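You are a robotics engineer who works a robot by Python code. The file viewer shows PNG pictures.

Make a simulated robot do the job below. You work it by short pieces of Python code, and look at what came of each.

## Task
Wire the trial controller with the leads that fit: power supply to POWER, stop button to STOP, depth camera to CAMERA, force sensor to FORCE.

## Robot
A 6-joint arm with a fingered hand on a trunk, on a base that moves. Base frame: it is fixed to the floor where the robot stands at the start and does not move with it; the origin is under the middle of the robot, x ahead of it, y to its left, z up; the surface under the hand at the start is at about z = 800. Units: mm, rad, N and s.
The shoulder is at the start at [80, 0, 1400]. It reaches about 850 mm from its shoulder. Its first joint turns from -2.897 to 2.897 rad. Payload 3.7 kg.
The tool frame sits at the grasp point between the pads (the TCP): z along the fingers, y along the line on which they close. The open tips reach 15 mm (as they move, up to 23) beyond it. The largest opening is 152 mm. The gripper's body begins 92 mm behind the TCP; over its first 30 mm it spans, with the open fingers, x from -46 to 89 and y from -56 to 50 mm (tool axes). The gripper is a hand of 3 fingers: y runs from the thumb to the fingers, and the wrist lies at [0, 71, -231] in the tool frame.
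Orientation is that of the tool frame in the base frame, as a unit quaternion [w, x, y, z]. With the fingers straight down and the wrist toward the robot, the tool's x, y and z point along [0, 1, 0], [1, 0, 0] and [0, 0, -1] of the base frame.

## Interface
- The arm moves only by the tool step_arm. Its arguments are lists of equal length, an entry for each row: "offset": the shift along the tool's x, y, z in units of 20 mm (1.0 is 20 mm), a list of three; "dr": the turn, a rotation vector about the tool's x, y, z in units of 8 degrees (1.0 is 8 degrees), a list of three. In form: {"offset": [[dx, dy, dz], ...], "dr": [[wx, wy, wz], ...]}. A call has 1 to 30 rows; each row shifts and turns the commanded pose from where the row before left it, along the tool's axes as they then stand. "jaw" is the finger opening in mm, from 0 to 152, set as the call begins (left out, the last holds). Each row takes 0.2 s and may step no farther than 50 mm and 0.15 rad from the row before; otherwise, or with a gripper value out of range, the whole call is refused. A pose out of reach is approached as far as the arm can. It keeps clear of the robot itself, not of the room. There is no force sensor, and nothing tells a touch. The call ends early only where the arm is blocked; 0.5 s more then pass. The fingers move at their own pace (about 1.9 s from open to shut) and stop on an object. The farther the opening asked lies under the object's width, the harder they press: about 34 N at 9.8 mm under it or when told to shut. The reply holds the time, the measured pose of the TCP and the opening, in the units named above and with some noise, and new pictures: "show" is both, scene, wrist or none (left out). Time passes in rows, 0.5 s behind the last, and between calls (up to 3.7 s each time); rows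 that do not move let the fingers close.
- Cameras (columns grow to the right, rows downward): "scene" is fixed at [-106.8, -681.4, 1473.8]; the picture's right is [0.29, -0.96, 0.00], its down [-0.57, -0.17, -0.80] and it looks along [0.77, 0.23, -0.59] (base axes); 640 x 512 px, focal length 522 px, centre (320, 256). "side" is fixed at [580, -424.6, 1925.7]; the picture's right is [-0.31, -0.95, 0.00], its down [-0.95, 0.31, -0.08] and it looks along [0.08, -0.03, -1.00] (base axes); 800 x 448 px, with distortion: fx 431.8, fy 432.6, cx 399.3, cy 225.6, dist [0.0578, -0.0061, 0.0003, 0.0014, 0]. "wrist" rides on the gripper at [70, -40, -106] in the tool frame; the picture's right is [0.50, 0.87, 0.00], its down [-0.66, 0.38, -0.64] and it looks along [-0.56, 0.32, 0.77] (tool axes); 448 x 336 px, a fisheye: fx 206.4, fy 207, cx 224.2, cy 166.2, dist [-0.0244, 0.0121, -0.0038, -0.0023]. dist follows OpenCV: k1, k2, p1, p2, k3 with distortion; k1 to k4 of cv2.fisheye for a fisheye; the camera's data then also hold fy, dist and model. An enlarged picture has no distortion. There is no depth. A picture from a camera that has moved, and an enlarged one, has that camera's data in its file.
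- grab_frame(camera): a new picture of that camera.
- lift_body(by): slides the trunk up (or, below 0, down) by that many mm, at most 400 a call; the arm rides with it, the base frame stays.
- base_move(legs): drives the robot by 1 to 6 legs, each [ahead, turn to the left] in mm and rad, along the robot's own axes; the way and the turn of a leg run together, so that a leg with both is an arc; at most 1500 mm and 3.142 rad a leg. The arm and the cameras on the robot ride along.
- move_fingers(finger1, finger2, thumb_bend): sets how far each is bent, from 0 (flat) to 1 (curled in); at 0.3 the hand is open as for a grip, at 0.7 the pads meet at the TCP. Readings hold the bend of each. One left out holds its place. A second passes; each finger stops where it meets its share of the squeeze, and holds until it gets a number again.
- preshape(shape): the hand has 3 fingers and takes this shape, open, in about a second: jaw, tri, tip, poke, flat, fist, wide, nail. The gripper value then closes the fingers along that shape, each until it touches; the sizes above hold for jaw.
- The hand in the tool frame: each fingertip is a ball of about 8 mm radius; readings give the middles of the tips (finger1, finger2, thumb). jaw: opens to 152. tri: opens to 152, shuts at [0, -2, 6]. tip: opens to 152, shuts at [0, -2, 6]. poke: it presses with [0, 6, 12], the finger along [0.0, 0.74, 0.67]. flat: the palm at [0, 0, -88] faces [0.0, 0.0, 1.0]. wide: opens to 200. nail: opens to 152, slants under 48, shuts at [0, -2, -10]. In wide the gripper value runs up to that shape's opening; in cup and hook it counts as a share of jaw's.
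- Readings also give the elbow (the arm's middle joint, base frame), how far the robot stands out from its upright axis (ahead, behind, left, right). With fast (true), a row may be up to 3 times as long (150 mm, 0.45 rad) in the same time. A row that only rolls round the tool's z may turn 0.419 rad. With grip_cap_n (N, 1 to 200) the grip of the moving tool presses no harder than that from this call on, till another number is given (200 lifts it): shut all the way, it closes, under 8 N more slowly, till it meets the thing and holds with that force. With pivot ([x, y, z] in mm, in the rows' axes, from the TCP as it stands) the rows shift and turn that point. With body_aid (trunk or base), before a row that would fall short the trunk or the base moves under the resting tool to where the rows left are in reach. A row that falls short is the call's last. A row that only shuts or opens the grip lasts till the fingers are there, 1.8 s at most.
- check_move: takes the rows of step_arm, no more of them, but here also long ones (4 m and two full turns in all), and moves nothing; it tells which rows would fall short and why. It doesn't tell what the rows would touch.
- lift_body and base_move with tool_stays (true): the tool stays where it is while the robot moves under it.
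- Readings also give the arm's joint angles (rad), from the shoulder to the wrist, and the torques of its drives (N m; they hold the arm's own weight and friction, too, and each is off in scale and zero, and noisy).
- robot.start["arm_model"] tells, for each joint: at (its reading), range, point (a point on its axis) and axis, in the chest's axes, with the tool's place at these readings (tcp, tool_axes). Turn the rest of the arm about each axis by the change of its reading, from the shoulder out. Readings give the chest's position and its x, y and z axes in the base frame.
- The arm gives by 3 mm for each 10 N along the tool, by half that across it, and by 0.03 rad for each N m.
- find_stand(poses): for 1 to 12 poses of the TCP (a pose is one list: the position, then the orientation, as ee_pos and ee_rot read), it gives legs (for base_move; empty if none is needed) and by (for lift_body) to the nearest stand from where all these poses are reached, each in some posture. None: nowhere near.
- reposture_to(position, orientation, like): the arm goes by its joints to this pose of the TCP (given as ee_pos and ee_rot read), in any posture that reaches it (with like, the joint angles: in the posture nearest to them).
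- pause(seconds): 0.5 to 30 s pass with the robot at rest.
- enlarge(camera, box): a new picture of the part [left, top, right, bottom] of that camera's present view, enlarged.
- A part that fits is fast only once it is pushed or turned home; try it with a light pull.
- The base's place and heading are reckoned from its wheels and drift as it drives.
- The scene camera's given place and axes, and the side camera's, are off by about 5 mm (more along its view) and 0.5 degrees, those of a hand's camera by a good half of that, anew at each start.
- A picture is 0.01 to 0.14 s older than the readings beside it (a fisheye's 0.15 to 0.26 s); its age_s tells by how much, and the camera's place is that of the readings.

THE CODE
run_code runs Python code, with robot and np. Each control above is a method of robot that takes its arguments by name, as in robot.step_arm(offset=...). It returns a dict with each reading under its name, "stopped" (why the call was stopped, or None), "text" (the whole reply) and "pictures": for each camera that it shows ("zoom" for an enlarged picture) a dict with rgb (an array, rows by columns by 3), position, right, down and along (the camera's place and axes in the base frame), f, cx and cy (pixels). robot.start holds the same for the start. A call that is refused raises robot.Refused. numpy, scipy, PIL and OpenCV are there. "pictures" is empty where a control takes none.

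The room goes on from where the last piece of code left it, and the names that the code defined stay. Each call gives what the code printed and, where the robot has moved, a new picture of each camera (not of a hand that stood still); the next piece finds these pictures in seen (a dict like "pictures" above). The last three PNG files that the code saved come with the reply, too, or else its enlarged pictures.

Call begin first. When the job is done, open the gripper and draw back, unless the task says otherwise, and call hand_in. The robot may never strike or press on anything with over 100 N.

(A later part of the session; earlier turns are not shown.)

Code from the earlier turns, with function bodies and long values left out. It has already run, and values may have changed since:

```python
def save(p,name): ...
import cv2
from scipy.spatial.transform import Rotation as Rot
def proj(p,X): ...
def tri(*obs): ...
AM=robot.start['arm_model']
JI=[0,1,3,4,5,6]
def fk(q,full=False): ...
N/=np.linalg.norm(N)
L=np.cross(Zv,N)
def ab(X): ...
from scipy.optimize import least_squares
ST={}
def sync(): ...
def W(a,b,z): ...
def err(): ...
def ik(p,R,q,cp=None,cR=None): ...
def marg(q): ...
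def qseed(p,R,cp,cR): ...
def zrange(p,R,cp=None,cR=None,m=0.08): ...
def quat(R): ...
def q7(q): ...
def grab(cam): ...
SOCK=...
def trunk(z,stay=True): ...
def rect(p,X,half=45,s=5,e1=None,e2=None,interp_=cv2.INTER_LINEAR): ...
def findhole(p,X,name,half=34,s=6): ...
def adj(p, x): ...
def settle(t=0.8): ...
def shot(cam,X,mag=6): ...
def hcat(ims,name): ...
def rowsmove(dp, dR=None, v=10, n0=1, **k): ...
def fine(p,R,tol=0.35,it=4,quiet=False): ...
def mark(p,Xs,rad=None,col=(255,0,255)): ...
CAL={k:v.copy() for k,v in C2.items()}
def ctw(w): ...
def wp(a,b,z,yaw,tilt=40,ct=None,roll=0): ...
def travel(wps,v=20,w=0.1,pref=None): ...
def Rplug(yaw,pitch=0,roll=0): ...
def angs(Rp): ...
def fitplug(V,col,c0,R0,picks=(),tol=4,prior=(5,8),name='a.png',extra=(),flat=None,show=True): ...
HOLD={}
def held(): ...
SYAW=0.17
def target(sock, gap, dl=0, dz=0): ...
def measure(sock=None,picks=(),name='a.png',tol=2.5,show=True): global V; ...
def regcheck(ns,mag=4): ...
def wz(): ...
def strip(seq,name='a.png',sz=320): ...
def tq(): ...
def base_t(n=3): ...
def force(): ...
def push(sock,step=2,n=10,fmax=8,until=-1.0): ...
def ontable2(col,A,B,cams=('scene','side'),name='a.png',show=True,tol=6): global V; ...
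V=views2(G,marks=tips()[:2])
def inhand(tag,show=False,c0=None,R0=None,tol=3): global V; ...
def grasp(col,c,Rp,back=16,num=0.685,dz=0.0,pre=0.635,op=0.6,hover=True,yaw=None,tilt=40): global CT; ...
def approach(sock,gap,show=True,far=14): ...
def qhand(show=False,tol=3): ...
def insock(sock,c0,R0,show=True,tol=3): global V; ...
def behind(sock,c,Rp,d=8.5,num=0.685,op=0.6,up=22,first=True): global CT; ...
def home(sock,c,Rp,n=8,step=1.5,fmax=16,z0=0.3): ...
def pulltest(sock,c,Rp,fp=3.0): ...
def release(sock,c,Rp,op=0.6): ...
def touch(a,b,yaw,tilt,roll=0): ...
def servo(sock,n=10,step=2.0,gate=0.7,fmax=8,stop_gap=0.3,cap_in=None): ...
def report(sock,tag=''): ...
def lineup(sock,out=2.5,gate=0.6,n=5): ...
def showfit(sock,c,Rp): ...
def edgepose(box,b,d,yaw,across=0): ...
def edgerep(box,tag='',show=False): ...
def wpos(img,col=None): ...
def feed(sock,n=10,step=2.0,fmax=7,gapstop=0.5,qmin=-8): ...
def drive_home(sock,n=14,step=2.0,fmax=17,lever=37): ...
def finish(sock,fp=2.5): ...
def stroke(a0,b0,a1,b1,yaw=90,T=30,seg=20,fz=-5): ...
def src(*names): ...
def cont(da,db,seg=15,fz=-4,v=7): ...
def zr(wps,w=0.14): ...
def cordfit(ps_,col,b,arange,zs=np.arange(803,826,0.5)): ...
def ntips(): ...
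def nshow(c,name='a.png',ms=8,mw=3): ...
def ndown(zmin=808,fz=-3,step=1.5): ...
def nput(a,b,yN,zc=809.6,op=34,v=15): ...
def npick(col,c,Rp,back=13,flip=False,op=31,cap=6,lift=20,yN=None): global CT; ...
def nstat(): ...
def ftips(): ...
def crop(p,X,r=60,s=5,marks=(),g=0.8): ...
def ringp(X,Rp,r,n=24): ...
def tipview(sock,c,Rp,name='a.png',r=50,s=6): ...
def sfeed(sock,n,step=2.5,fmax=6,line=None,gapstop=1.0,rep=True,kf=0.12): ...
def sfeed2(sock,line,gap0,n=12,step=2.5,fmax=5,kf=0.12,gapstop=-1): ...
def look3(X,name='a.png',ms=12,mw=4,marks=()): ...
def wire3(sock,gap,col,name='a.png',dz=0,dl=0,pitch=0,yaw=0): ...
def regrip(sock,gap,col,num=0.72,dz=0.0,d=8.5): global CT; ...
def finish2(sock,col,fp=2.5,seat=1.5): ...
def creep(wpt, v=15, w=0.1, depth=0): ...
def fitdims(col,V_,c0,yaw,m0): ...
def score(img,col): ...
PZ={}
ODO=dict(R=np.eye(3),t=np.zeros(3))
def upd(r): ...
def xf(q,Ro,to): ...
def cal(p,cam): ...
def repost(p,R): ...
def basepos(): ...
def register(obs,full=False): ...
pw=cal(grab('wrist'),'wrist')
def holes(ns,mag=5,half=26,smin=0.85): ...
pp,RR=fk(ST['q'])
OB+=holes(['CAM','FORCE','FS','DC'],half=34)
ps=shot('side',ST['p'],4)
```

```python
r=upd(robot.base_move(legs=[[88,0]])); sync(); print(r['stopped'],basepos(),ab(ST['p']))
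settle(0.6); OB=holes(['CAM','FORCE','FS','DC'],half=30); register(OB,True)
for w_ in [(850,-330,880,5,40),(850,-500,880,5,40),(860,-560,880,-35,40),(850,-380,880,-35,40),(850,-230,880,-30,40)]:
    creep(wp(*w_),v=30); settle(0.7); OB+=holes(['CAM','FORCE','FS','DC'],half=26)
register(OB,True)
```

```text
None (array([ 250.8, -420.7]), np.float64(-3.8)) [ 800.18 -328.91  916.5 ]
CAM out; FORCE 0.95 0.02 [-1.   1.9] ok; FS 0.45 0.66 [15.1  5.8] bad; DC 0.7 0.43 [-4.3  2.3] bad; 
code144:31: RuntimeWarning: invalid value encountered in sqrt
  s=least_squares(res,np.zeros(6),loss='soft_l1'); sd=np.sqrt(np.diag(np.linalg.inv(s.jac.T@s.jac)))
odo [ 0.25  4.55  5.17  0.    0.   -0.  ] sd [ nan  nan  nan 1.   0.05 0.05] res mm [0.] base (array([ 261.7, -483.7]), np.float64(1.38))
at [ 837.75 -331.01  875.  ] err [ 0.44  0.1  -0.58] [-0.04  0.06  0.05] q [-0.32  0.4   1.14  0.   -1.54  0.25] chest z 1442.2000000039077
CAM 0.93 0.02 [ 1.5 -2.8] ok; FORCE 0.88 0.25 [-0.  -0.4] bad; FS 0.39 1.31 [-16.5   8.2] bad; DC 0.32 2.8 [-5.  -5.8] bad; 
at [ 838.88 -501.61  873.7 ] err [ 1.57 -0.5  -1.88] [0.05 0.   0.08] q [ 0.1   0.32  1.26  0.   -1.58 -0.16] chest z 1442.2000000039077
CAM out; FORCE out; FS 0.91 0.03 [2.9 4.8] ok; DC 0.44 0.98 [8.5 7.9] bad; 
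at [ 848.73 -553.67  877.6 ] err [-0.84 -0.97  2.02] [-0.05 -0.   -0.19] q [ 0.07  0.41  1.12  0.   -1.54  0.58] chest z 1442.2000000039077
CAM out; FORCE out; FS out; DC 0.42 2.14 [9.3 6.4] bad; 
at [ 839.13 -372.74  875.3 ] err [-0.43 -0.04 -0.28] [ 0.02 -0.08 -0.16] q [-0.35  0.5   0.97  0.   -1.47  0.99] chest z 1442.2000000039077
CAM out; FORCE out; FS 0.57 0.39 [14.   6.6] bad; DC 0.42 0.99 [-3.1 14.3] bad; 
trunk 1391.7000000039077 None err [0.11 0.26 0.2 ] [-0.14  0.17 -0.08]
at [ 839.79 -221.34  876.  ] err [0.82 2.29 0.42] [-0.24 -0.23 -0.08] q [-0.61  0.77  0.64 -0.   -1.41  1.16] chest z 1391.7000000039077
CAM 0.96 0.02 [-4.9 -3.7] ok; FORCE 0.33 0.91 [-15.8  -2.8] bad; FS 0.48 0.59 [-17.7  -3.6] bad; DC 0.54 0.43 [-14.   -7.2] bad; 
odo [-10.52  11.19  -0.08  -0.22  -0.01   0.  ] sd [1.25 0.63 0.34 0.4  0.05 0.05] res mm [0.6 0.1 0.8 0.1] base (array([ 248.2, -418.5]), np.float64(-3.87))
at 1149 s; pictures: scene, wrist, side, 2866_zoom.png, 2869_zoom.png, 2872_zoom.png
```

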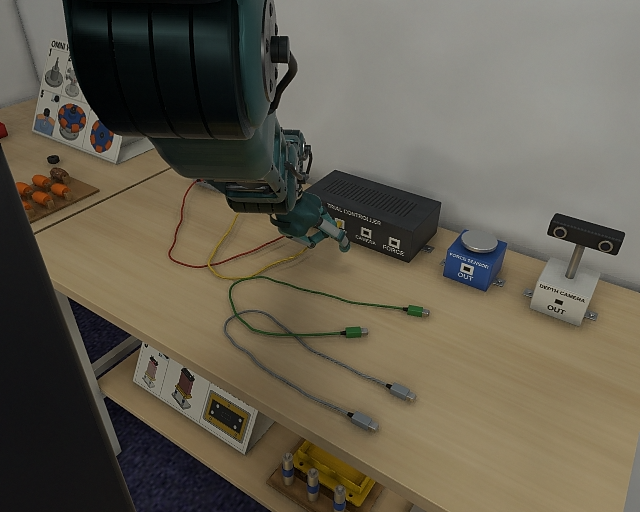

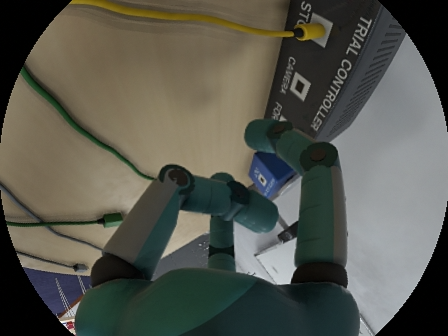

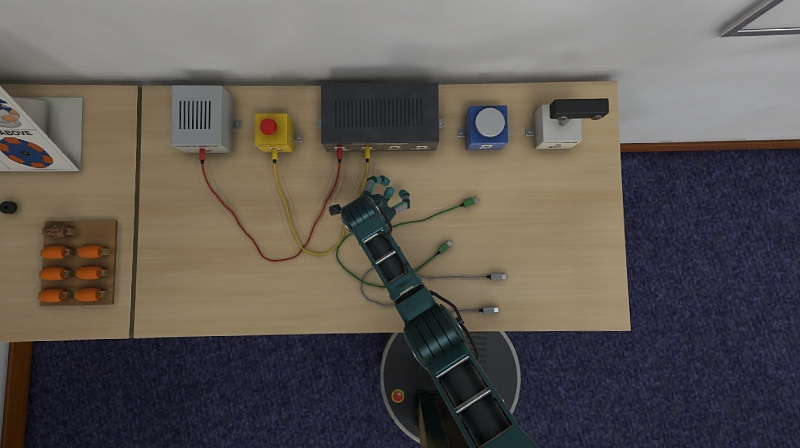

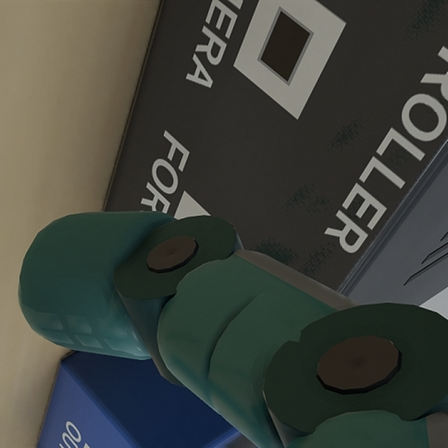

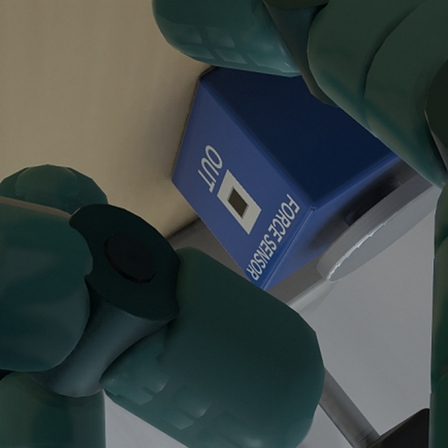

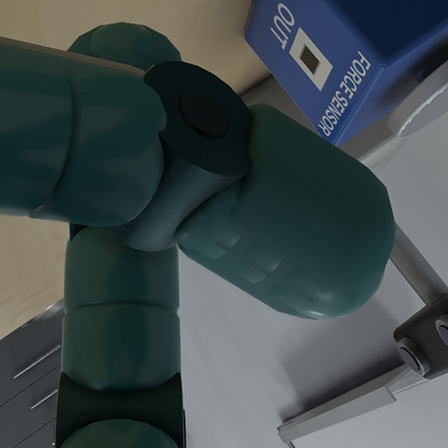

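```python
for n in('CAM','FORCE','FS','DC'):
    b_=ab(SOCK[n])[1]
    creep(wp(900,b_-55,855,0,37),v=25); settle(0.7); OB+=holes([n],half=24,mag=4)
    creep(wp(880,b_+30,865,0,37),v=25); settle(0.7); OB+=holes([n],half=24,mag=4)
register(OB,True)
```

```text
at [ 886.64 -276.56  852.56] err [-0.41  1.44  1.31] [ 0.36 -0.23  0.43] q [-0.36  0.67  0.78  0.02 -1.49  0.29] chest z 1391.4865503268582
CAM 0.95 0.04 [1.  0.8] ok; 
at [ 863.5  -193.15  859.85] err [-3.55 -0.15 -1.4 ] [-0.06  0.12  0.22] q [-0.54  0.73  0.69  0.02 -1.47  0.47] chest z 1391.4865257612496
CAM 0.8 0.31 [ 1.9 -0.1] bad; 
at [ 888.6  -348.41  852.07] err [ 1.55 -0.48  0.82] [ 0.07  0.12 -0.18] q [-0.22  0.61  0.89  0.01 -1.55  0.16] chest z 1391.4864571754938
FORCE 0.96 0.03 [2.1 0.1] ok; 
at [ 864.33 -264.73  860.46] err [-2.72 -1.8  -0.79] [ 0.09  0.15 -0.24] q [-0.4   0.59  0.95  0.02 -1.6   0.34] chest z 1391.486531390385
FORCE 0.76 0.34 [ 0.4 -0.7] bad; 
at [ 889.84 -514.79  849.59] err [ 2.8  -1.83 -1.66] [ 0.03 -0.62  0.56] q [ 0.13  0.62  0.85 -0.01 -1.52 -0.2 ] chest z 1391.486510404845
FS 0.95 0.02 [ 0.3 -0.6] ok; 
at [ 868.32 -427.51  861.38] err [1.27 0.44 0.13] [ 0.01  0.21 -0.27] q [-0.06  0.5   1.13  0.   -1.69 -0.  ] chest z 1391.486510404845
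FS 0.78 0.34 [ 1.2 -0.8] bad; 
trunk 1323.6865239018557 None err [ 0.63 -0.01  1.7 ] [0. 0. 0.]
at [ 888.17 -691.84  852.32] err [1.12 1.06 1.07] [-0.11 -0.07 -0.07] q [ 0.45  0.9   0.57 -0.03 -1.51 -0.51] chest z 1323.6864706725048
DC 0.96 0.02 [ 0.1 -2.1] ok; 
trunk 1311.9865148147837 None err [ 0.44 -0.39  0.3 ] [-0.09  0.06 -0.03]
at [ 865.72 -608.95  860.01] err [-1.32 -1.05 -1.24] [-0.35  0.16 -0.22] q [ 0.32  0.62  1.21 -0.02 -1.87 -0.39] chest z 1311.986448278095
DC 0.79 0.33 [ 0.5 -1.6] bad; 
odo [-7.49  9.42  0.67 -0.88 -0.01  0.  ] sd [1.22 0.56 0.26 0.53 0.05 0.05] res mm [1.  1.5 0.5 0.5 0.6 1.9 0.2 0.4] base (array([ 251.2, -428.7]), np.float64(-3.12))
at 1171 s; pictures: scene, wrist, side, 2903_zoom.png, 2909_zoom.png, 2915_zoom.png
```

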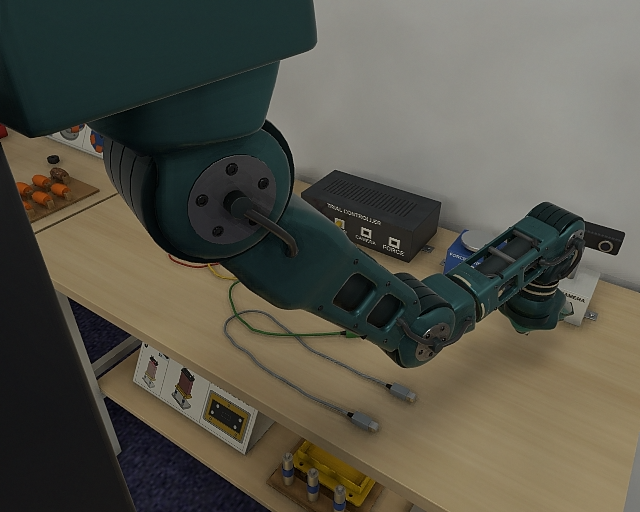

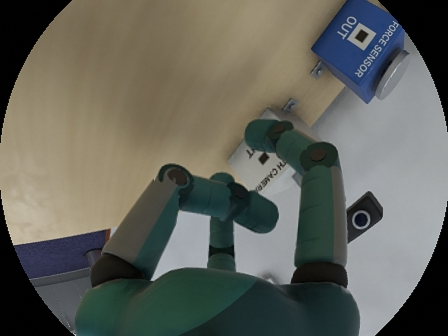

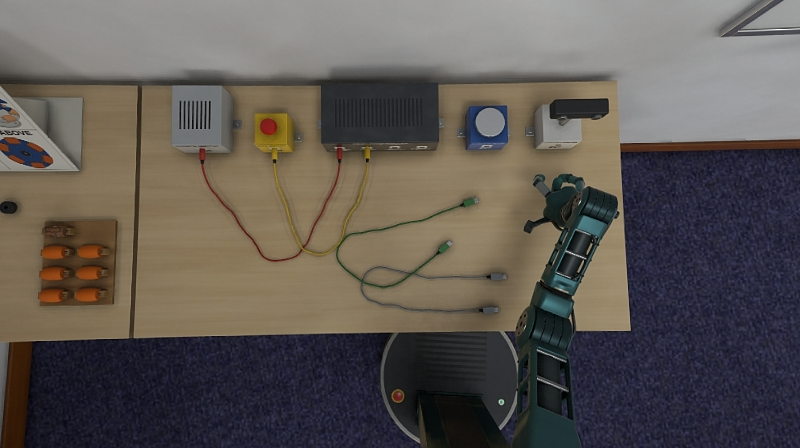

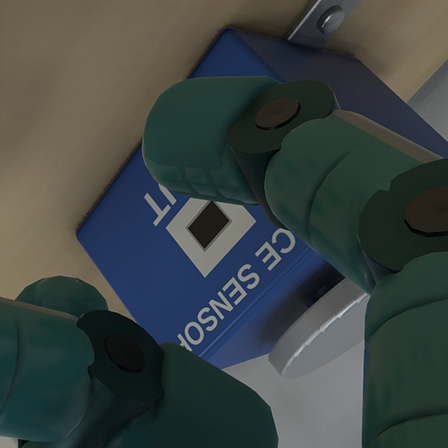

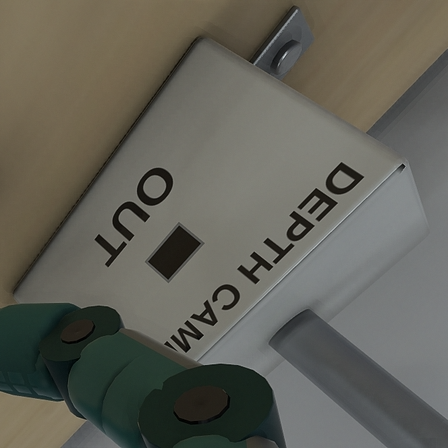

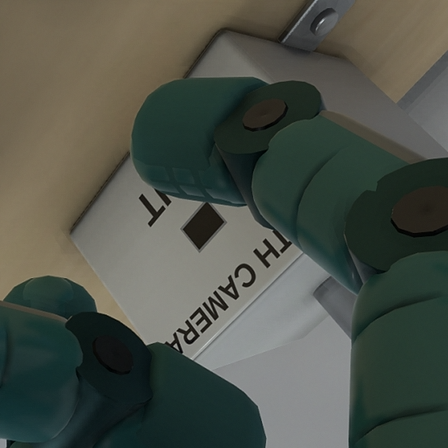

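```python
def findrect(p,X,half=20,s=8):
    img,back=rect(p,X,half,s); g=cv2.GaussianBlur(img.astype(np.float32).mean(2),(0,0),1.0)
    yy,xx=(np.mgrid[:int(15*s)|1,:int(19*s)|1]-np.array([int(15*s)//2,int(19*s)//2])[:,None,None])/s
    T=np.where((abs(xx)<6.6)&(abs(yy)<4.6),0,1).astype(np.float32)
    _,sc,_,(x,y)=cv2.minMaxLoc(cv2.matchTemplate(g,T,cv2.TM_CCOEFF_NORMED)); x+=T.shape[1]//2;y+=T.shape[0]//2
    lo=np.median(g[y-2*s:y+2*s,x-3*s:x+3*s]); E=[]
    for dx,dy,hl,r0 in[(1,0,3,6.5),(-1,0,3,6.5),(0,1,4.5,4.5),(0,-1,4.5,4.5)]:
        es=[]
        for t in np.arange(-hl*s,hl*s+1,2).astype(int):
            k=np.arange(int((r0-2)*s),int((r0+3)*s)); xs=np.clip(x+dx*k+abs(dy)*t,0,g.shape[1]-1); ys=np.clip(y+dy*k+abs(dx)*t,0,g.shape[0]-1); pr=g[ys,xs]; hi=pr.max()
            if hi<lo*1.6+10: continue
            th=lo+0.35*(hi-lo); j=np.argmax(pr>th)
            if j>0: es.append(k[j-1]+(th-pr[j-1])/(pr[j]-pr[j-1]))
        E.append(np.median(es) if len(es)>4 else np.nan)
    cx=x+(E[0]-E[1])/2; cy=y+(E[2]-E[3])/2; Xh=back(cx,cy)
    return dict(sc=sc,X=Xh,uv=proj(p,Xh) if np.isfinite(cx+cy) else None,w=(E[0]+E[1])/s,h=(E[2]+E[3])/s,img=img)
TILT=35
for n in('CAM','FORCE','FS','DC'):
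    b_=ab(SOCK[n])[1]; print(n,[zrange(*wp(a_,b_,846,0,TILT),m=0.05) for a_ in(900,930,956)])
    for z in (1250,1280,1310,1340):
        cp=ST['cp'].copy();cp[2]=z; print('  ',z,[ik(*wp(a_,b_,846,0,TILT),qseed(*wp(a_,b_,846,0,TILT),cp,ST['cR']),cp)[0][[2,4]].round(2) for a_ in(900,956)])
p=shot('wrist',SOCK['DC'],4); h=findrect(p,SOCK['DC']); print(h['sc'],h['w'],h['h'],ab(h['X']-SOCK['DC']))
```

```text
CAM [(np.int64(1250), np.int64(1380)), (np.int64(1210), np.int64(1320)), (np.int64(1170), np.int64(1260))]
   1250 [array([ 1.09, -1.94]), array([ 0.49, -1.63])]
   1280 [array([ 1.01, -1.84]), array([ 0.25, -1.45])]
   1310 [array([ 0.89, -1.73]), array([ 0.1 , -1.31])]
   1340 [array([ 0.74, -1.6 ]), array([ 0.1 , -1.27])]
FORCE [(np.int64(1280), np.int64(1410)), (np.int64(1250), np.int64(1370)), (np.int64(1210), np.int64(1320))]
   1250 [array([ 1.26, -2.03]), array([ 0.82, -1.81])]
   1280 [array([ 1.18, -1.93]), array([ 0.69, -1.69])]
   1310 [array([ 1.09, -1.83]), array([ 0.48, -1.52])]
   1340 [array([ 0.97, -1.71]), array([ 0.13, -1.27])]
FS [(np.int64(1300), np.int64(1440)), (np.int64(1270), np.int64(1400)), (np.int64(1240), np.int64(1350))]
   1250 [array([ 1.38, -2.09]), array([ 0.99, -1.9 ])]
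   1280 [array([ 1.31, -2.  ]), array([ 0.89, -1.79])]
   1310 [array([ 1.22, -1.89]), array([ 0.76, -1.67])]
   1340 [array([ 1.12, -1.78]), array([ 0.55, -1.51])]
DC [(np.int64(1250), np.int64(1380)), (np.int64(1220), np.int64(1330)), (np.int64(1170), np.int64(1270))]
   1250 [array([ 1.11, -1.95]), array([ 0.53, -1.65])]
   1280 [array([ 1.02, -1.85]), array([ 0.31, -1.48])]
   1310 [array([ 0.91, -1.74]), array([ 0.1 , -1.31])]
   1340 [array([ 0.76, -1.61]), array([ 0.1 , -1.27])]
0.8735345005989075 12.779464781284332 8.902806241065264 [0.   1.99 0.77]
at 1171 s; pictures: 2918_zoom.png
```

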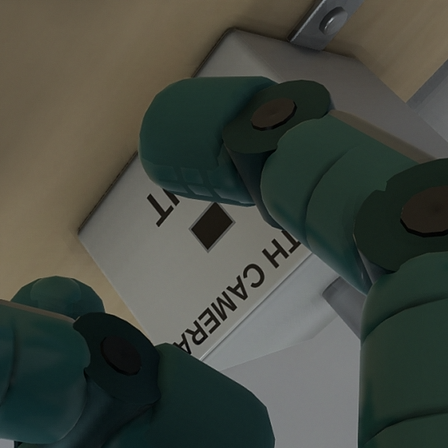

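```python
TRZ=dict(CAM=1240,FORCE=1275,FS=1300,DC=1240); TILT=36
SOBS={}; SODO={}
def survey(n,poses,show=True):
    b_=ab(SOCK[n])[1]; obs=[]; ims=[]
    for i,(a_,db,z_) in enumerate(poses):
        creep(wp(a_,b_+db,z_,0,TILT),v=20)
        zt=TRZ[n]+z_-846
        if abs(ST['cp'][2]-zt)>12: trunk(zt); sync()
        settle(0.8)
        for k in range(2):
            p=shot('wrist',SOCK[n],4); h=findrect(p,SOCK[n])
            ok=h['uv'] is not None and h['sc']>0.75 and abs(h['w']-13)<0.9 and abs(h['h']-9)<0.9
            if k==0: print('  ',n,i,round(h['sc'],2),round(h['w'],1),round(h['h'],1),ab(h['X']-SOCK[n]).round(1),ok); ims.append(h['img'])
            if ok: obs.append((p['odo'],*h['uv']))
            settle(0.5)
    X,rs=tri(*obs); SOBS[n]=obs; SODO[n]=X; print(n,'tri',ab(ODO['R']@X+ODO['t']-SOCK[n]).round(2),'res',rs.round(2)); return ims
import io,contextlib
I=[]
I+=survey('DC',[(925,32,850),(925,-45,850),(915,-85,850)])
I+=survey('FS',[(925,-45,850),(915,-85,850),(925,32,850)][::1])
hcat(I,'a.png')
```

```text
at [ 913.5  -603.45  845.36] err [ 1.51  2.45 -1.11] [0.18 0.33 0.16] q [ 0.28  0.8   0.81 -0.02 -1.69 -0.33] chest z 1311.3454126021916
trunk 1242.9456556646714 None err [ 1.2   1.82 -0.91] [0.18 0.33 0.16]
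   DC 0 0.96 12.6 8.8 [0.  3.6 1.8] True
trunk 1258.2453811858354 None err [-0.09 -0.03 -0.5 ] [-0.    0.18 -0.07]
at [ 912.37 -682.19  847.48] err [0.39 0.71 1.01] [-0.23  0.01  0.26] q [ 0.41  0.93  0.75 -0.04 -1.74 -0.47] chest z 1258.245289861168
trunk 1246.0454721941674 None err [-0.69  0.46  1.71] [ 0.02 -0.45  0.25]
   DC 1 0.93 12.7 8.8 [-0.  -0.   1.4] True
at [ 900.29 -722.74  845.69] err [-1.69  0.16 -0.78] [-0.06  0.06  0.25] q [ 0.48  0.99  0.66 -0.04 -1.71 -0.54] chest z 1246.045529631526
   DC 2 0.96 12.8 8.9 [ 0.   0.4 -0.5] True
DC tri [ 4.51 -0.02 -1.08] res [0.85 0.71 0.98 1.02 1.39 1.33]
trunk 1267.1453013425314 None err [ 0.28 -0.22 -0.4 ] [0. 0. 0.]
at [ 913.47 -503.71  846.44] err [ 1.49 -0.76 -0.04] [-0.21  0.17 -0.4 ] q [ 0.08  0.7   1.17 -0.01 -1.94 -0.13] chest z 1267.0451871899968
trunk 1305.2454952286387 None err [ 1.46 -0.66 -0.74] [-0.21  0.17 -0.4 ]
   FS 0 0.96 12.9 8.9 [-0.   0.7  1. ] True
at [ 902.88 -543.03  846.45] err [ 0.9  -0.07 -0.03] [ 0.22 -0.41  0.14] q [ 0.17  0.67  1.1  -0.01 -1.83 -0.23] chest z 1305.2455187786884
   FS 1 0.96 12.9 8.9 [-0.   0.7  0.9] True
at [ 910.48 -429.08  845.42] err [-1.5  -3.12 -1.06] [-0.08  0.03 -0.19] q [-0.06  0.66  1.12  0.   -1.84  0.01] chest z 1305.2455180598056
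   FS 2 0.96 12.7 8.9 [0.  1.5 0.3] True
FS tri [1.16 0.7  0.18] res [0.31 0.26 0.23 0.19 0.41 0.31]
at 1197 s; pictures: scene, wrist, side, a.png
```

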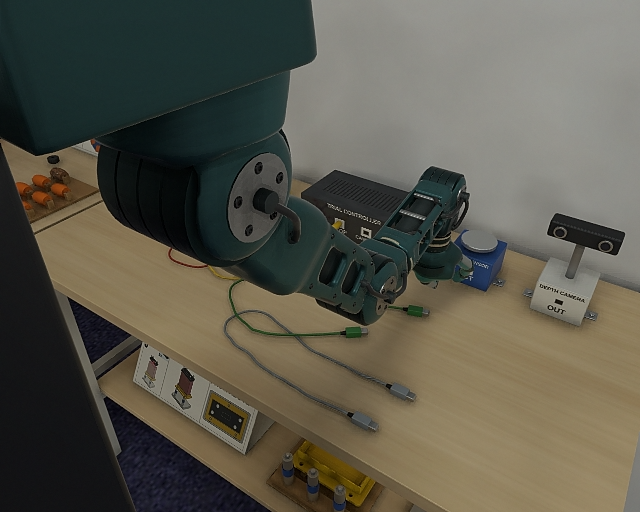

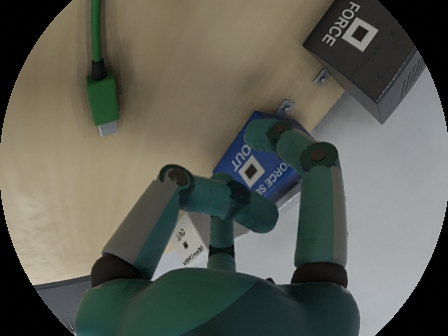

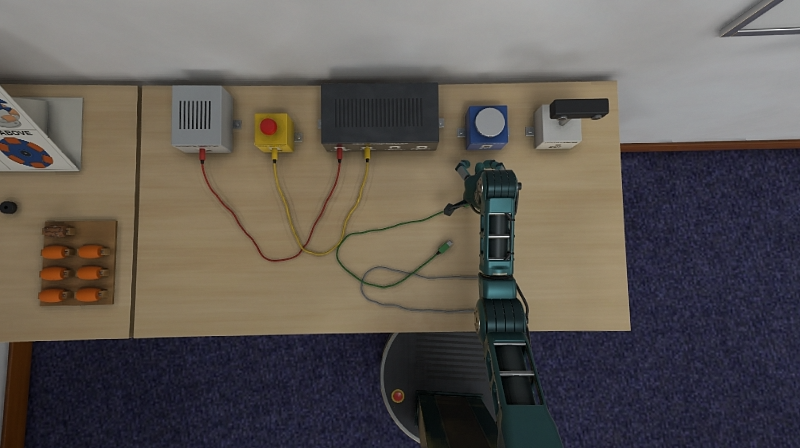

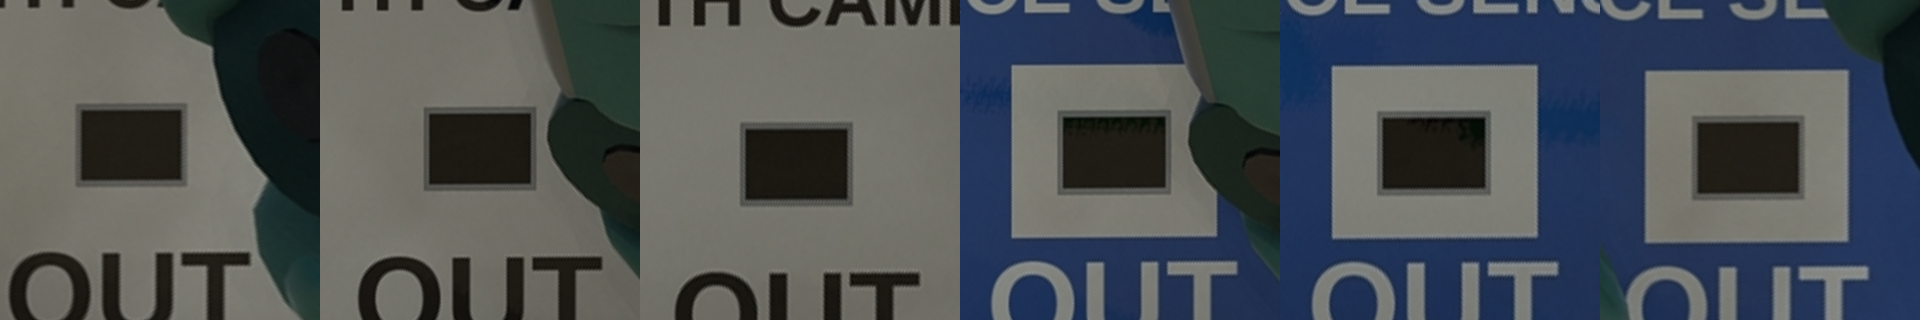

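```python
I=[]
I+=survey('FORCE',[(915,-85,850),(925,-45,850),(925,32,850)])
I+=survey('CAM',[(925,-45,850),(915,-85,850)])
creep(wp(905,-290,880,0,TILT))
hcat(I,'a.png')
OB2=[(dict(odo=p),SOCK[n],np.array([u,v])) for n in SOBS for p,u,v in SOBS[n]]
register(OB2+OB,True)
for n in SODO: print(n,ab(ODO['R']@SODO[n]+ODO['t']-SOCK[n]).round(2))
```

```text
at [ 902.51 -376.    846.81] err [0.52 1.94 0.33] [-0.13  0.02 -0.04] q [-0.17  0.64  1.15  0.01 -1.86  0.12] chest z 1305.2453928478292
trunk 1281.24535543912 None err [ 1.24 -1.19  2.43] [-0.04 -0.22  0.06]
   FORCE 0 0.97 13.0 9.0 [0.  0.2 0.1] True
trunk 1296.6452878752516 None err [-0.32  0.32 -0.3 ] [-0.06  0.04 -0.12]
at [ 910.85 -336.26  849.6 ] err [-1.13  1.67  3.12] [0.27 0.09 0.26] q [-0.24  0.7   1.08  0.02 -1.85  0.18] chest z 1296.6452885941344
trunk 1282.245111725017 None err [-1.1   1.58  3.52] [0.24 0.29 0.27]
   FORCE 1 0.9 13.0 9.0 [-0.  -0.3 -0.7] True
trunk 1288.6454119134278 None err [-0.09 -0.03 -0.3 ] [ 0.07 -0.09  0.09]
at [ 913.33 -260.66  847.38] err [1.35 0.27 0.9 ] [-0.17 -0.09 -0.15] q [-0.38  0.79  0.93  0.02 -1.78  0.34] chest z 1288.64551501312
   FORCE 2 0.97 12.9 9.0 [-0.   0.6 -0.3] True
FORCE tri [ 0.51  0.   -0.48] res [0.39 0.47 0.53 0.46 0.2  0.12]
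at [ 911.83 -268.53  847.58] err [-0.15 -0.53  1.1 ] [-0.13  0.02 -0.04] q [-0.37  0.77  0.96  0.02 -1.8   0.33] chest z 1288.6454921819532
trunk 1243.4454516054375 None err [-0.15 -0.53  0.8 ] [-0.17 -0.09 -0.15]
   CAM 0 0.95 13.0 9.0 [ 0.   0.4 -0.1] True
trunk 1288.7453302038373 None err [ 0.03 -0.41  0.6 ] [-0.05  0.17  0.08]
at [ 900.45 -306.74  846.29] err [-1.53  1.26 -0.19] [ 0.68 -0.21 -0.31] q [-0.3   0.68  1.13  0.03 -1.87  0.26] chest z 1288.745375866171
trunk 1246.54536979686 None err [-1.09  1.51 -0.39] [ 0.63 -0.22 -0.16]
   CAM 1 0.96 13.0 9.0 [-0.  -0.4 -1.1] True
CAM tri [ 3.74 -0.31 -2.22] res [0.4  0.49 0.47 0.42]
trunk 1317.9456096843107 None err [ 0.19  0.06 -0.6 ] [0. 0. 0.]
at [ 891.92 -289.22  876.98] err [-0.06  0.78  0.51] [-0.14 -0.06  0.29] q [-0.34  0.67  1.15  0.02 -1.89  0.29] chest z 1317.845644293802
odo [-9.2  10.03  0.2  -0.35 -0.06  0.  ] sd [0.43 0.24 0.12 0.23 0.05 0.05] res mm [1.2 1.1 1.1 1.1 1.6 1.6 0.7 0.6 1.5 1.5 0.1 0.1 0.4 0.5 0.8 0.7 0.2 0.1 0.4 0.5 1.3 1.2 1.4 1.3 0.  0.5 0.8 1.8 0.4 1.2] base (array([ 249.5, -423.5]), np.float64(-3.59))
DC [ 1.05 -0.1  -0.38]
FS [-0.85  0.64  0.74]
FORCE [-0.17 -0.05 -0.04]
CAM [ 3.62 -0.39 -1.84]
at 1222 s; pictures: scene, wrist, side, a.png
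```

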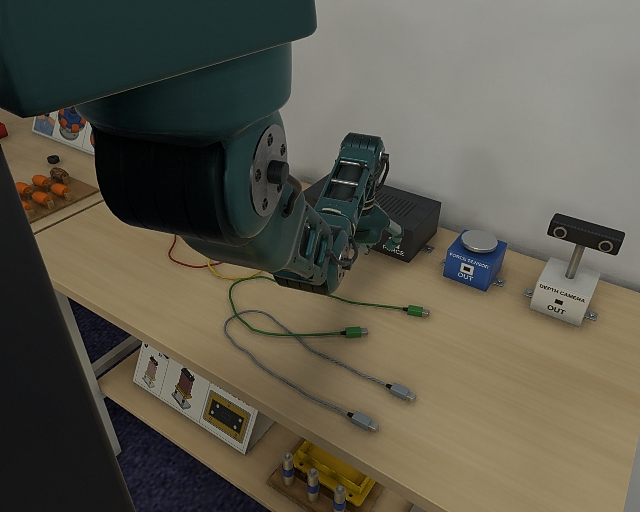

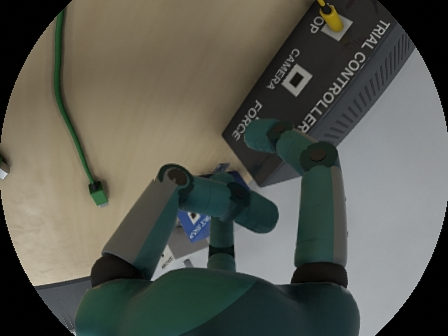

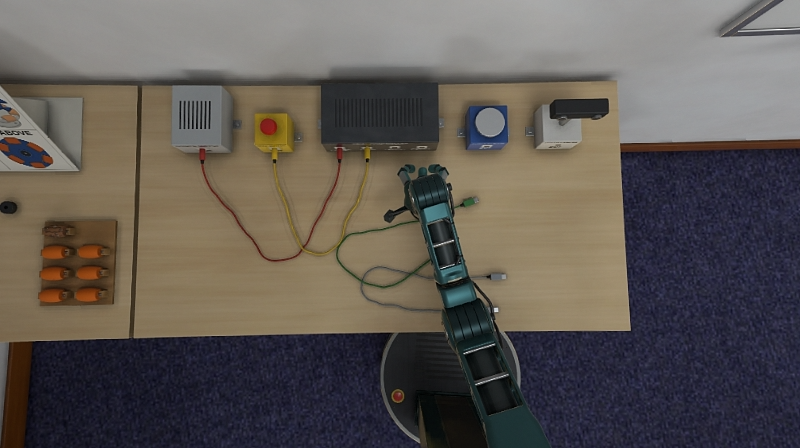

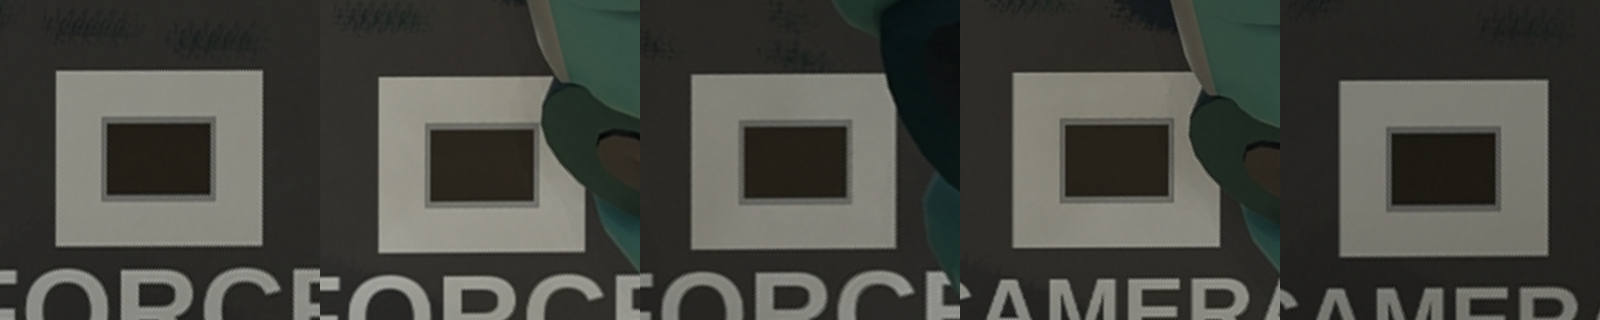

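```python
def onfit(col,c0,R0,cams=('scene','side','wrist'),name='b.png',tol=5,show=True):
    global V
    V={cam:shot(cam,c0-R0[:,0]*10,4 if cam=='wrist' else 10) for cam in cams}
    return fitplug(V,col,c0,R0,tol=tol,prior=(6,15),name=name,flat=809.9,show=show)
CT=ctw(15.5); cG,RG=PZ['G1']; g=ab(cG-RG[:,0]*16); yw=angs(RG)[0]
creep(wp(g[0]-5,g[1]+15,870,yw,TILT),v=25,w=0.14); creep(wp(g[0],g[1],845,yw,TILT)); settle(0.6)
cG,RG=onfit('green',cG,RG)
c,Rp=grasp('green',cG,RG,back=16,num=0.695,dz=-1.5,pre=0.625,tilt=TILT,hover=False)
print([ab(t).round(1) for t in ntips()[:2]])
rowsmove(W(0,0,13),v=3,n0=2); c,Rp=inhand('lift'); settle(1.0); c,Rp=inhand('lift',show=True)
```

```text
trunk 1332.564779862948 None err [ 0.44 -0.07 -0.4 ] [0. 0. 0.]
at [ 824.57 -384.24  869.22] err [0.67 0.51 3.03] [ 0.01  0.13 -0.07] q [-0.3   0.59  1.21  0.07 -1.81  1.49] chest z 1332.4649693670012
at [ 829.42 -400.99  837.63] err [ 0.52 -1.24 -3.55] [-0.02  0.23 -0.1 ] q [-0.27  0.59  1.1   0.07 -1.71  1.46] chest z 1332.5648421862525
green face [ 838.29 -427.51  810.33] tip [ 842.45 -438.77  810.28] yaw/pitch/roll [-69.73  -0.26   0.04] sd [0.17 0.09 0.17 0.54 0.9  0.58]
at [ 827.67 -401.78  814.53] err [-0.43 -1.87  0.05] [-0.26 -0.51  0.  ] q [-0.27  0.58  1.04  0.06 -1.62  1.43] chest z 1332.5647474592836
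fine 2 [1.06 1.66 0.44] [-0.12  0.19  0.04] q [-0.27  0.59  1.    0.07 -1.61  1.43]
before pinch [ 0.32  1.42 -0.15] [-0.06  0.5   1.28] [[21.0, 11.8, 5.7], [-21.6, 12.0, 6.4]]
pinched [ 0.1  -0.5  -8.24] [[15.6, 7.9, 9.7], [-12.2, 5.9, 9.4]] [0.64, 0.65, 1.0]
green face [ 841.56 -425.95  809.98] tip [ 845.95 -437.11  810.31] yaw/pitch/roll [-68.57   1.58   1.14] sd [0.14 0.11 0.25 0.83 1.07 0.56]
  > on table t 1235.7 tips in plug frame [-18.94   1.97   0.05] sep 27.8 tipz [9.7 9.4]
[array([ 849.8, -403.6,  810. ]), array([ 823.1, -411.6,  809.1])]
green face [ 840.83 -427.7   817.61] tip [ 844.67 -439.06  817.38] yaw/pitch/roll [-71.34  -1.12   2.39] sd [0.13 0.09 0.25 0.86 1.06 0.56]
  > lift t 1237.2 tips in plug frame [-17.91   0.17  -1.85] sep 26.5 tipz [11.4  9.8]
green face [ 841.01 -427.6   817.66] tip [ 844.84 -438.96  817.37] yaw/pitch/roll [-71.34  -1.35   2.24] sd [0.14 0.1  0.25 0.88 1.11 0.57]
  > lift t 1238.2 tips in plug frame [-17.96   0.17  -1.97] sep 26.5 tipz [11.4  9.8]
at 1238 s; pictures: scene, wrist, side, b.png, a.png
```

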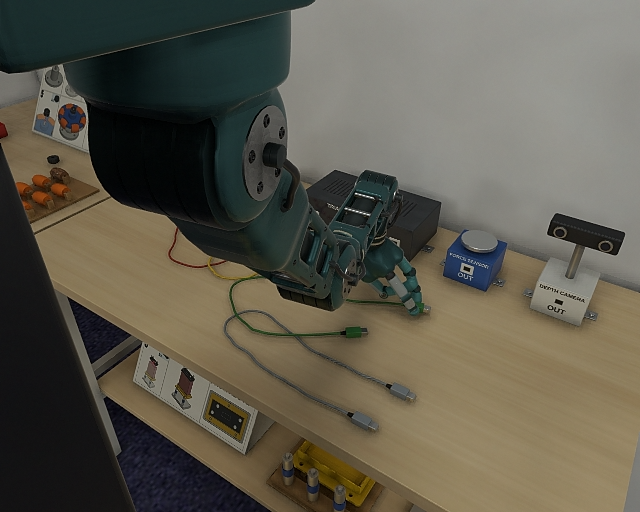

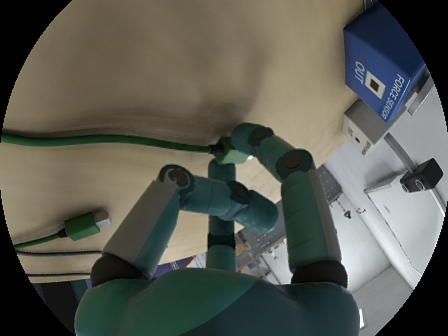

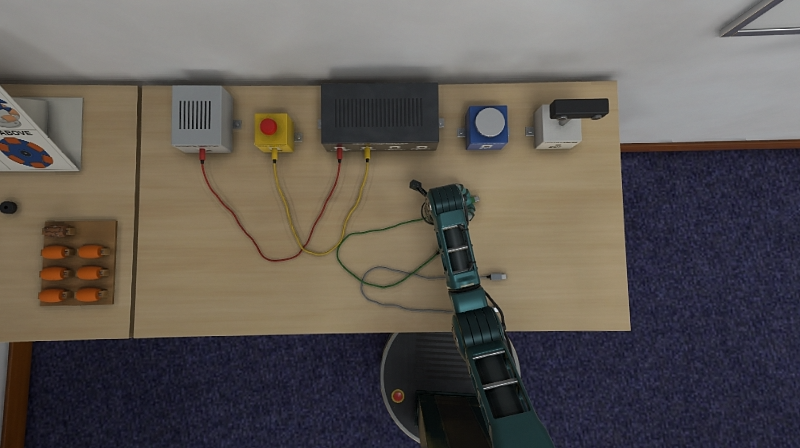

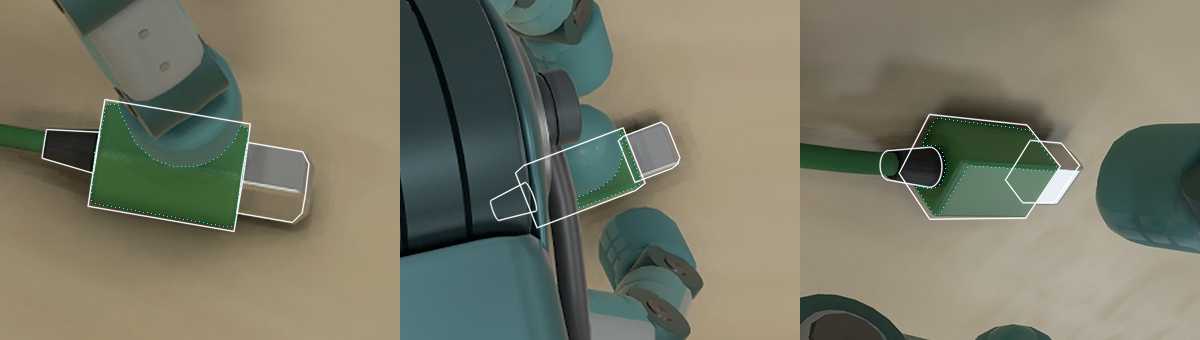

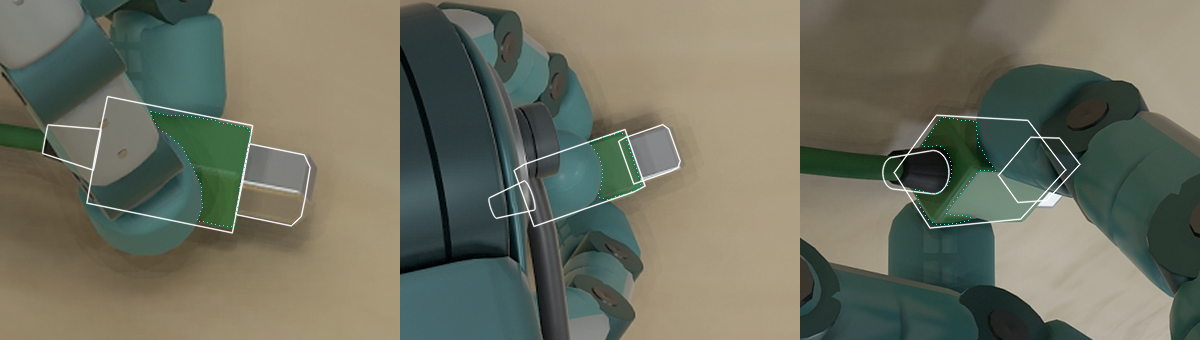

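```python
_score1=score
def score(img,col):
    if col!='green': return _score1(img,col)
    f=cv2.GaussianBlur(img.astype(np.float32),(0,0),0.8); r,g,b=f[...,0],f[...,1],f[...,2]; s=r+g+b+12
    return np.minimum(g-r,g-b)/s-0.065
c,Rp=inhand('lift')
creep(wp(860,-370,826,-40,TILT),v=10); ftips()
creep(target('FORCE',60,dz=-15),v=10); ftips()
p1,R1=target('FORCE',23); creep((p1,R1),v=6); trunk(TRZ['FORCE']); sync(); settle(0.5); fine(p1,R1,tol=0.6); ftips(); base_t(2)
c,Rp,k,f,t,an,q,F=report('FORCE'); showfit('FORCE',c,Rp)
```

```text
green face [ 841.08 -427.77  818.16] tip [ 845.29 -439.    818.42] yaw/pitch/roll [-69.46   1.26   1.3 ] sd [0.14 0.11 0.23 0.8  1.05 0.56]
  > lift t 1238.2 tips in plug frame [-18.21   0.8   -1.65] sep 26.5 tipz [11.4  9.8]
at [ 851.04 -362.42  825.19] err [ 1.32 -1.04  3.01] [-0.22  0.04 -0.22] q [-0.31  0.56  1.12  0.06 -1.72  0.96] chest z 1331.6640499338578
sep 26.5 [11.4  9.8]
at [ 880.82 -293.37  832.32] err [-1.47  0.43  1.31] [ 0.37 -0.12  0.17] q [-0.34  0.64  0.99  0.01 -1.72  0.28] chest z 1331.6641122571623
sep 26.5 [11.4  9.8]
at [ 919.6  -292.74  845.72] err [ 0.31  0.94 -0.29] [-0.07 -0.11  0.2 ] q [-0.33  0.82  0.69 -0.   -1.61  0.27] chest z 1331.6641446608264
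trunk 1274.3650284040334 None err [-0.74  0.29  0.61] [-0.07 -0.11  0.2 ]
fine 3 [-0.68  0.41 -1.29] [0.13 0.6  0.28] q [-0.33  0.81  0.93  0.   -1.85  0.26]
sep 26.5 [11.4  9.8]
 face [-23.    0.2  -2.1] tip [-11.1  -0.8  -1.8] ang [-4.7  1.4 -0.3] F [ 0.1  0.1 -0.2] grip [-18.9  -0.6  -0.7] sep 26.5 n 297
at 1250 s; pictures: scene, wrist, side, a.png
```

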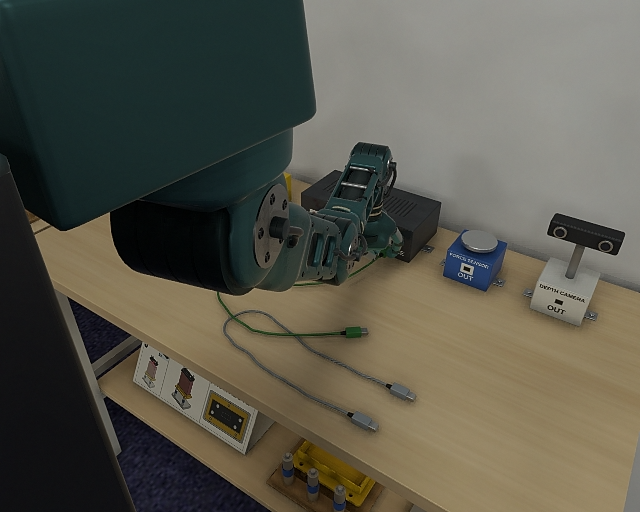

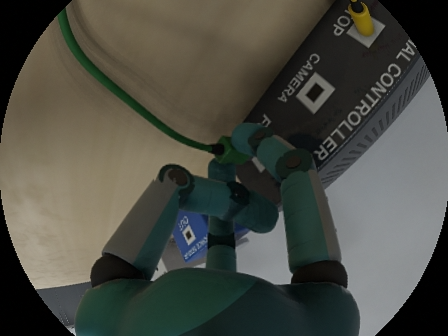

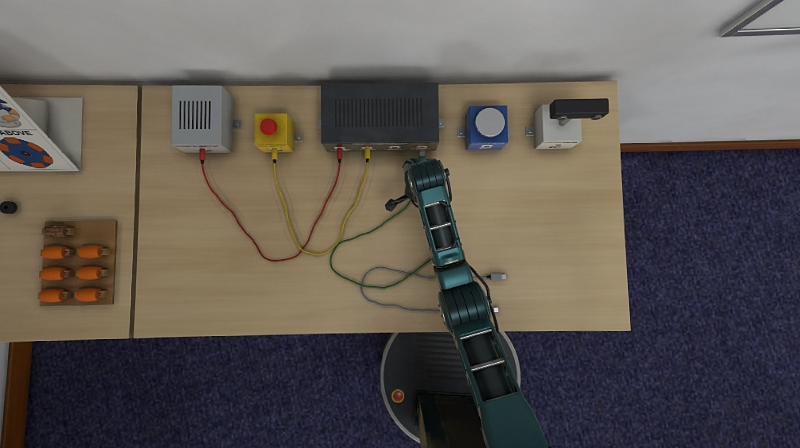

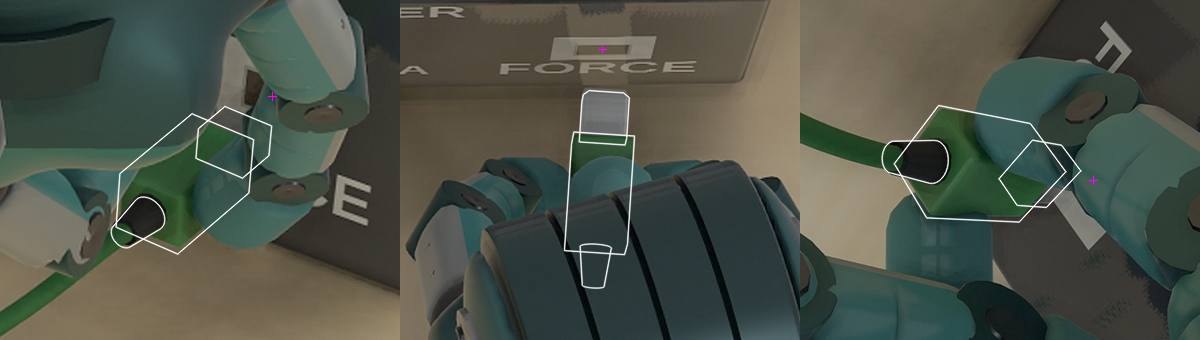

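```python
def align(sock,gap,n=3,gain=1.0,tol=0.5,atol=1.2):
    for i in range(n):
        p1,R1=target(sock,gap); dR=Rot.from_rotvec(gain*Rot.from_matrix(R1@ST['R'].T).as_rotvec()).as_matrix()
        R1=dR@ST['R']; p1=SOCK[sock]-Rplug(SYAW)[:,0]*gap-R1@HOLD['c']
        rowsmove(p1-ST['p'],dR,v=4,n0=2); settle(0.5)
        c,Rp,k,f,t,an,q,F=report(sock,f'al{i}')
        if np.abs(t[1:]).max()<tol and np.abs(an).max()<atol: break
    return c,Rp
c,Rp=align('FORCE',17); showfit('FORCE',c,Rp); print(ST['q'])
T=c+Rp[:,0]*12
im1,_=crop(shot('side',T,12),T,75,4,[SOCK['FORCE'],T]); im2,_=crop(shot('scene',T,12),T,75,4,[SOCK['FORCE'],T]); hcat([im1,im2],'b.png')
```

```text
al0 face [-16.2  -1.    0.5] tip [-4.3 -0.5  2. ] ang [ 2.3  7.1 -5.4] F [-0.8 -0.   1.1] grip [-18.3   0.5   1. ] sep 26.5 n 460
al1 face [-17.6   0.7   1.2] tip [-5.6  1.   1. ] ang [ 1.1 -1.1 -1.4] F [-1.4 -0.2  2.6] grip [-18.2   1.    1.4] sep 26.5 n 461
al2 face [-17.4  -0.1  -2.8] tip [-5.4 -0.3 -3.4] ang [-1.  -2.9 -1.3] F [-1.3  0.1  2.7] grip [-19.    0.3   1.4] sep 26.5 n 479
[-0.25  0.96  0.66  0.14 -1.82  0.17]
at 1254 s; pictures: scene, wrist, side, a.png, b.png
```

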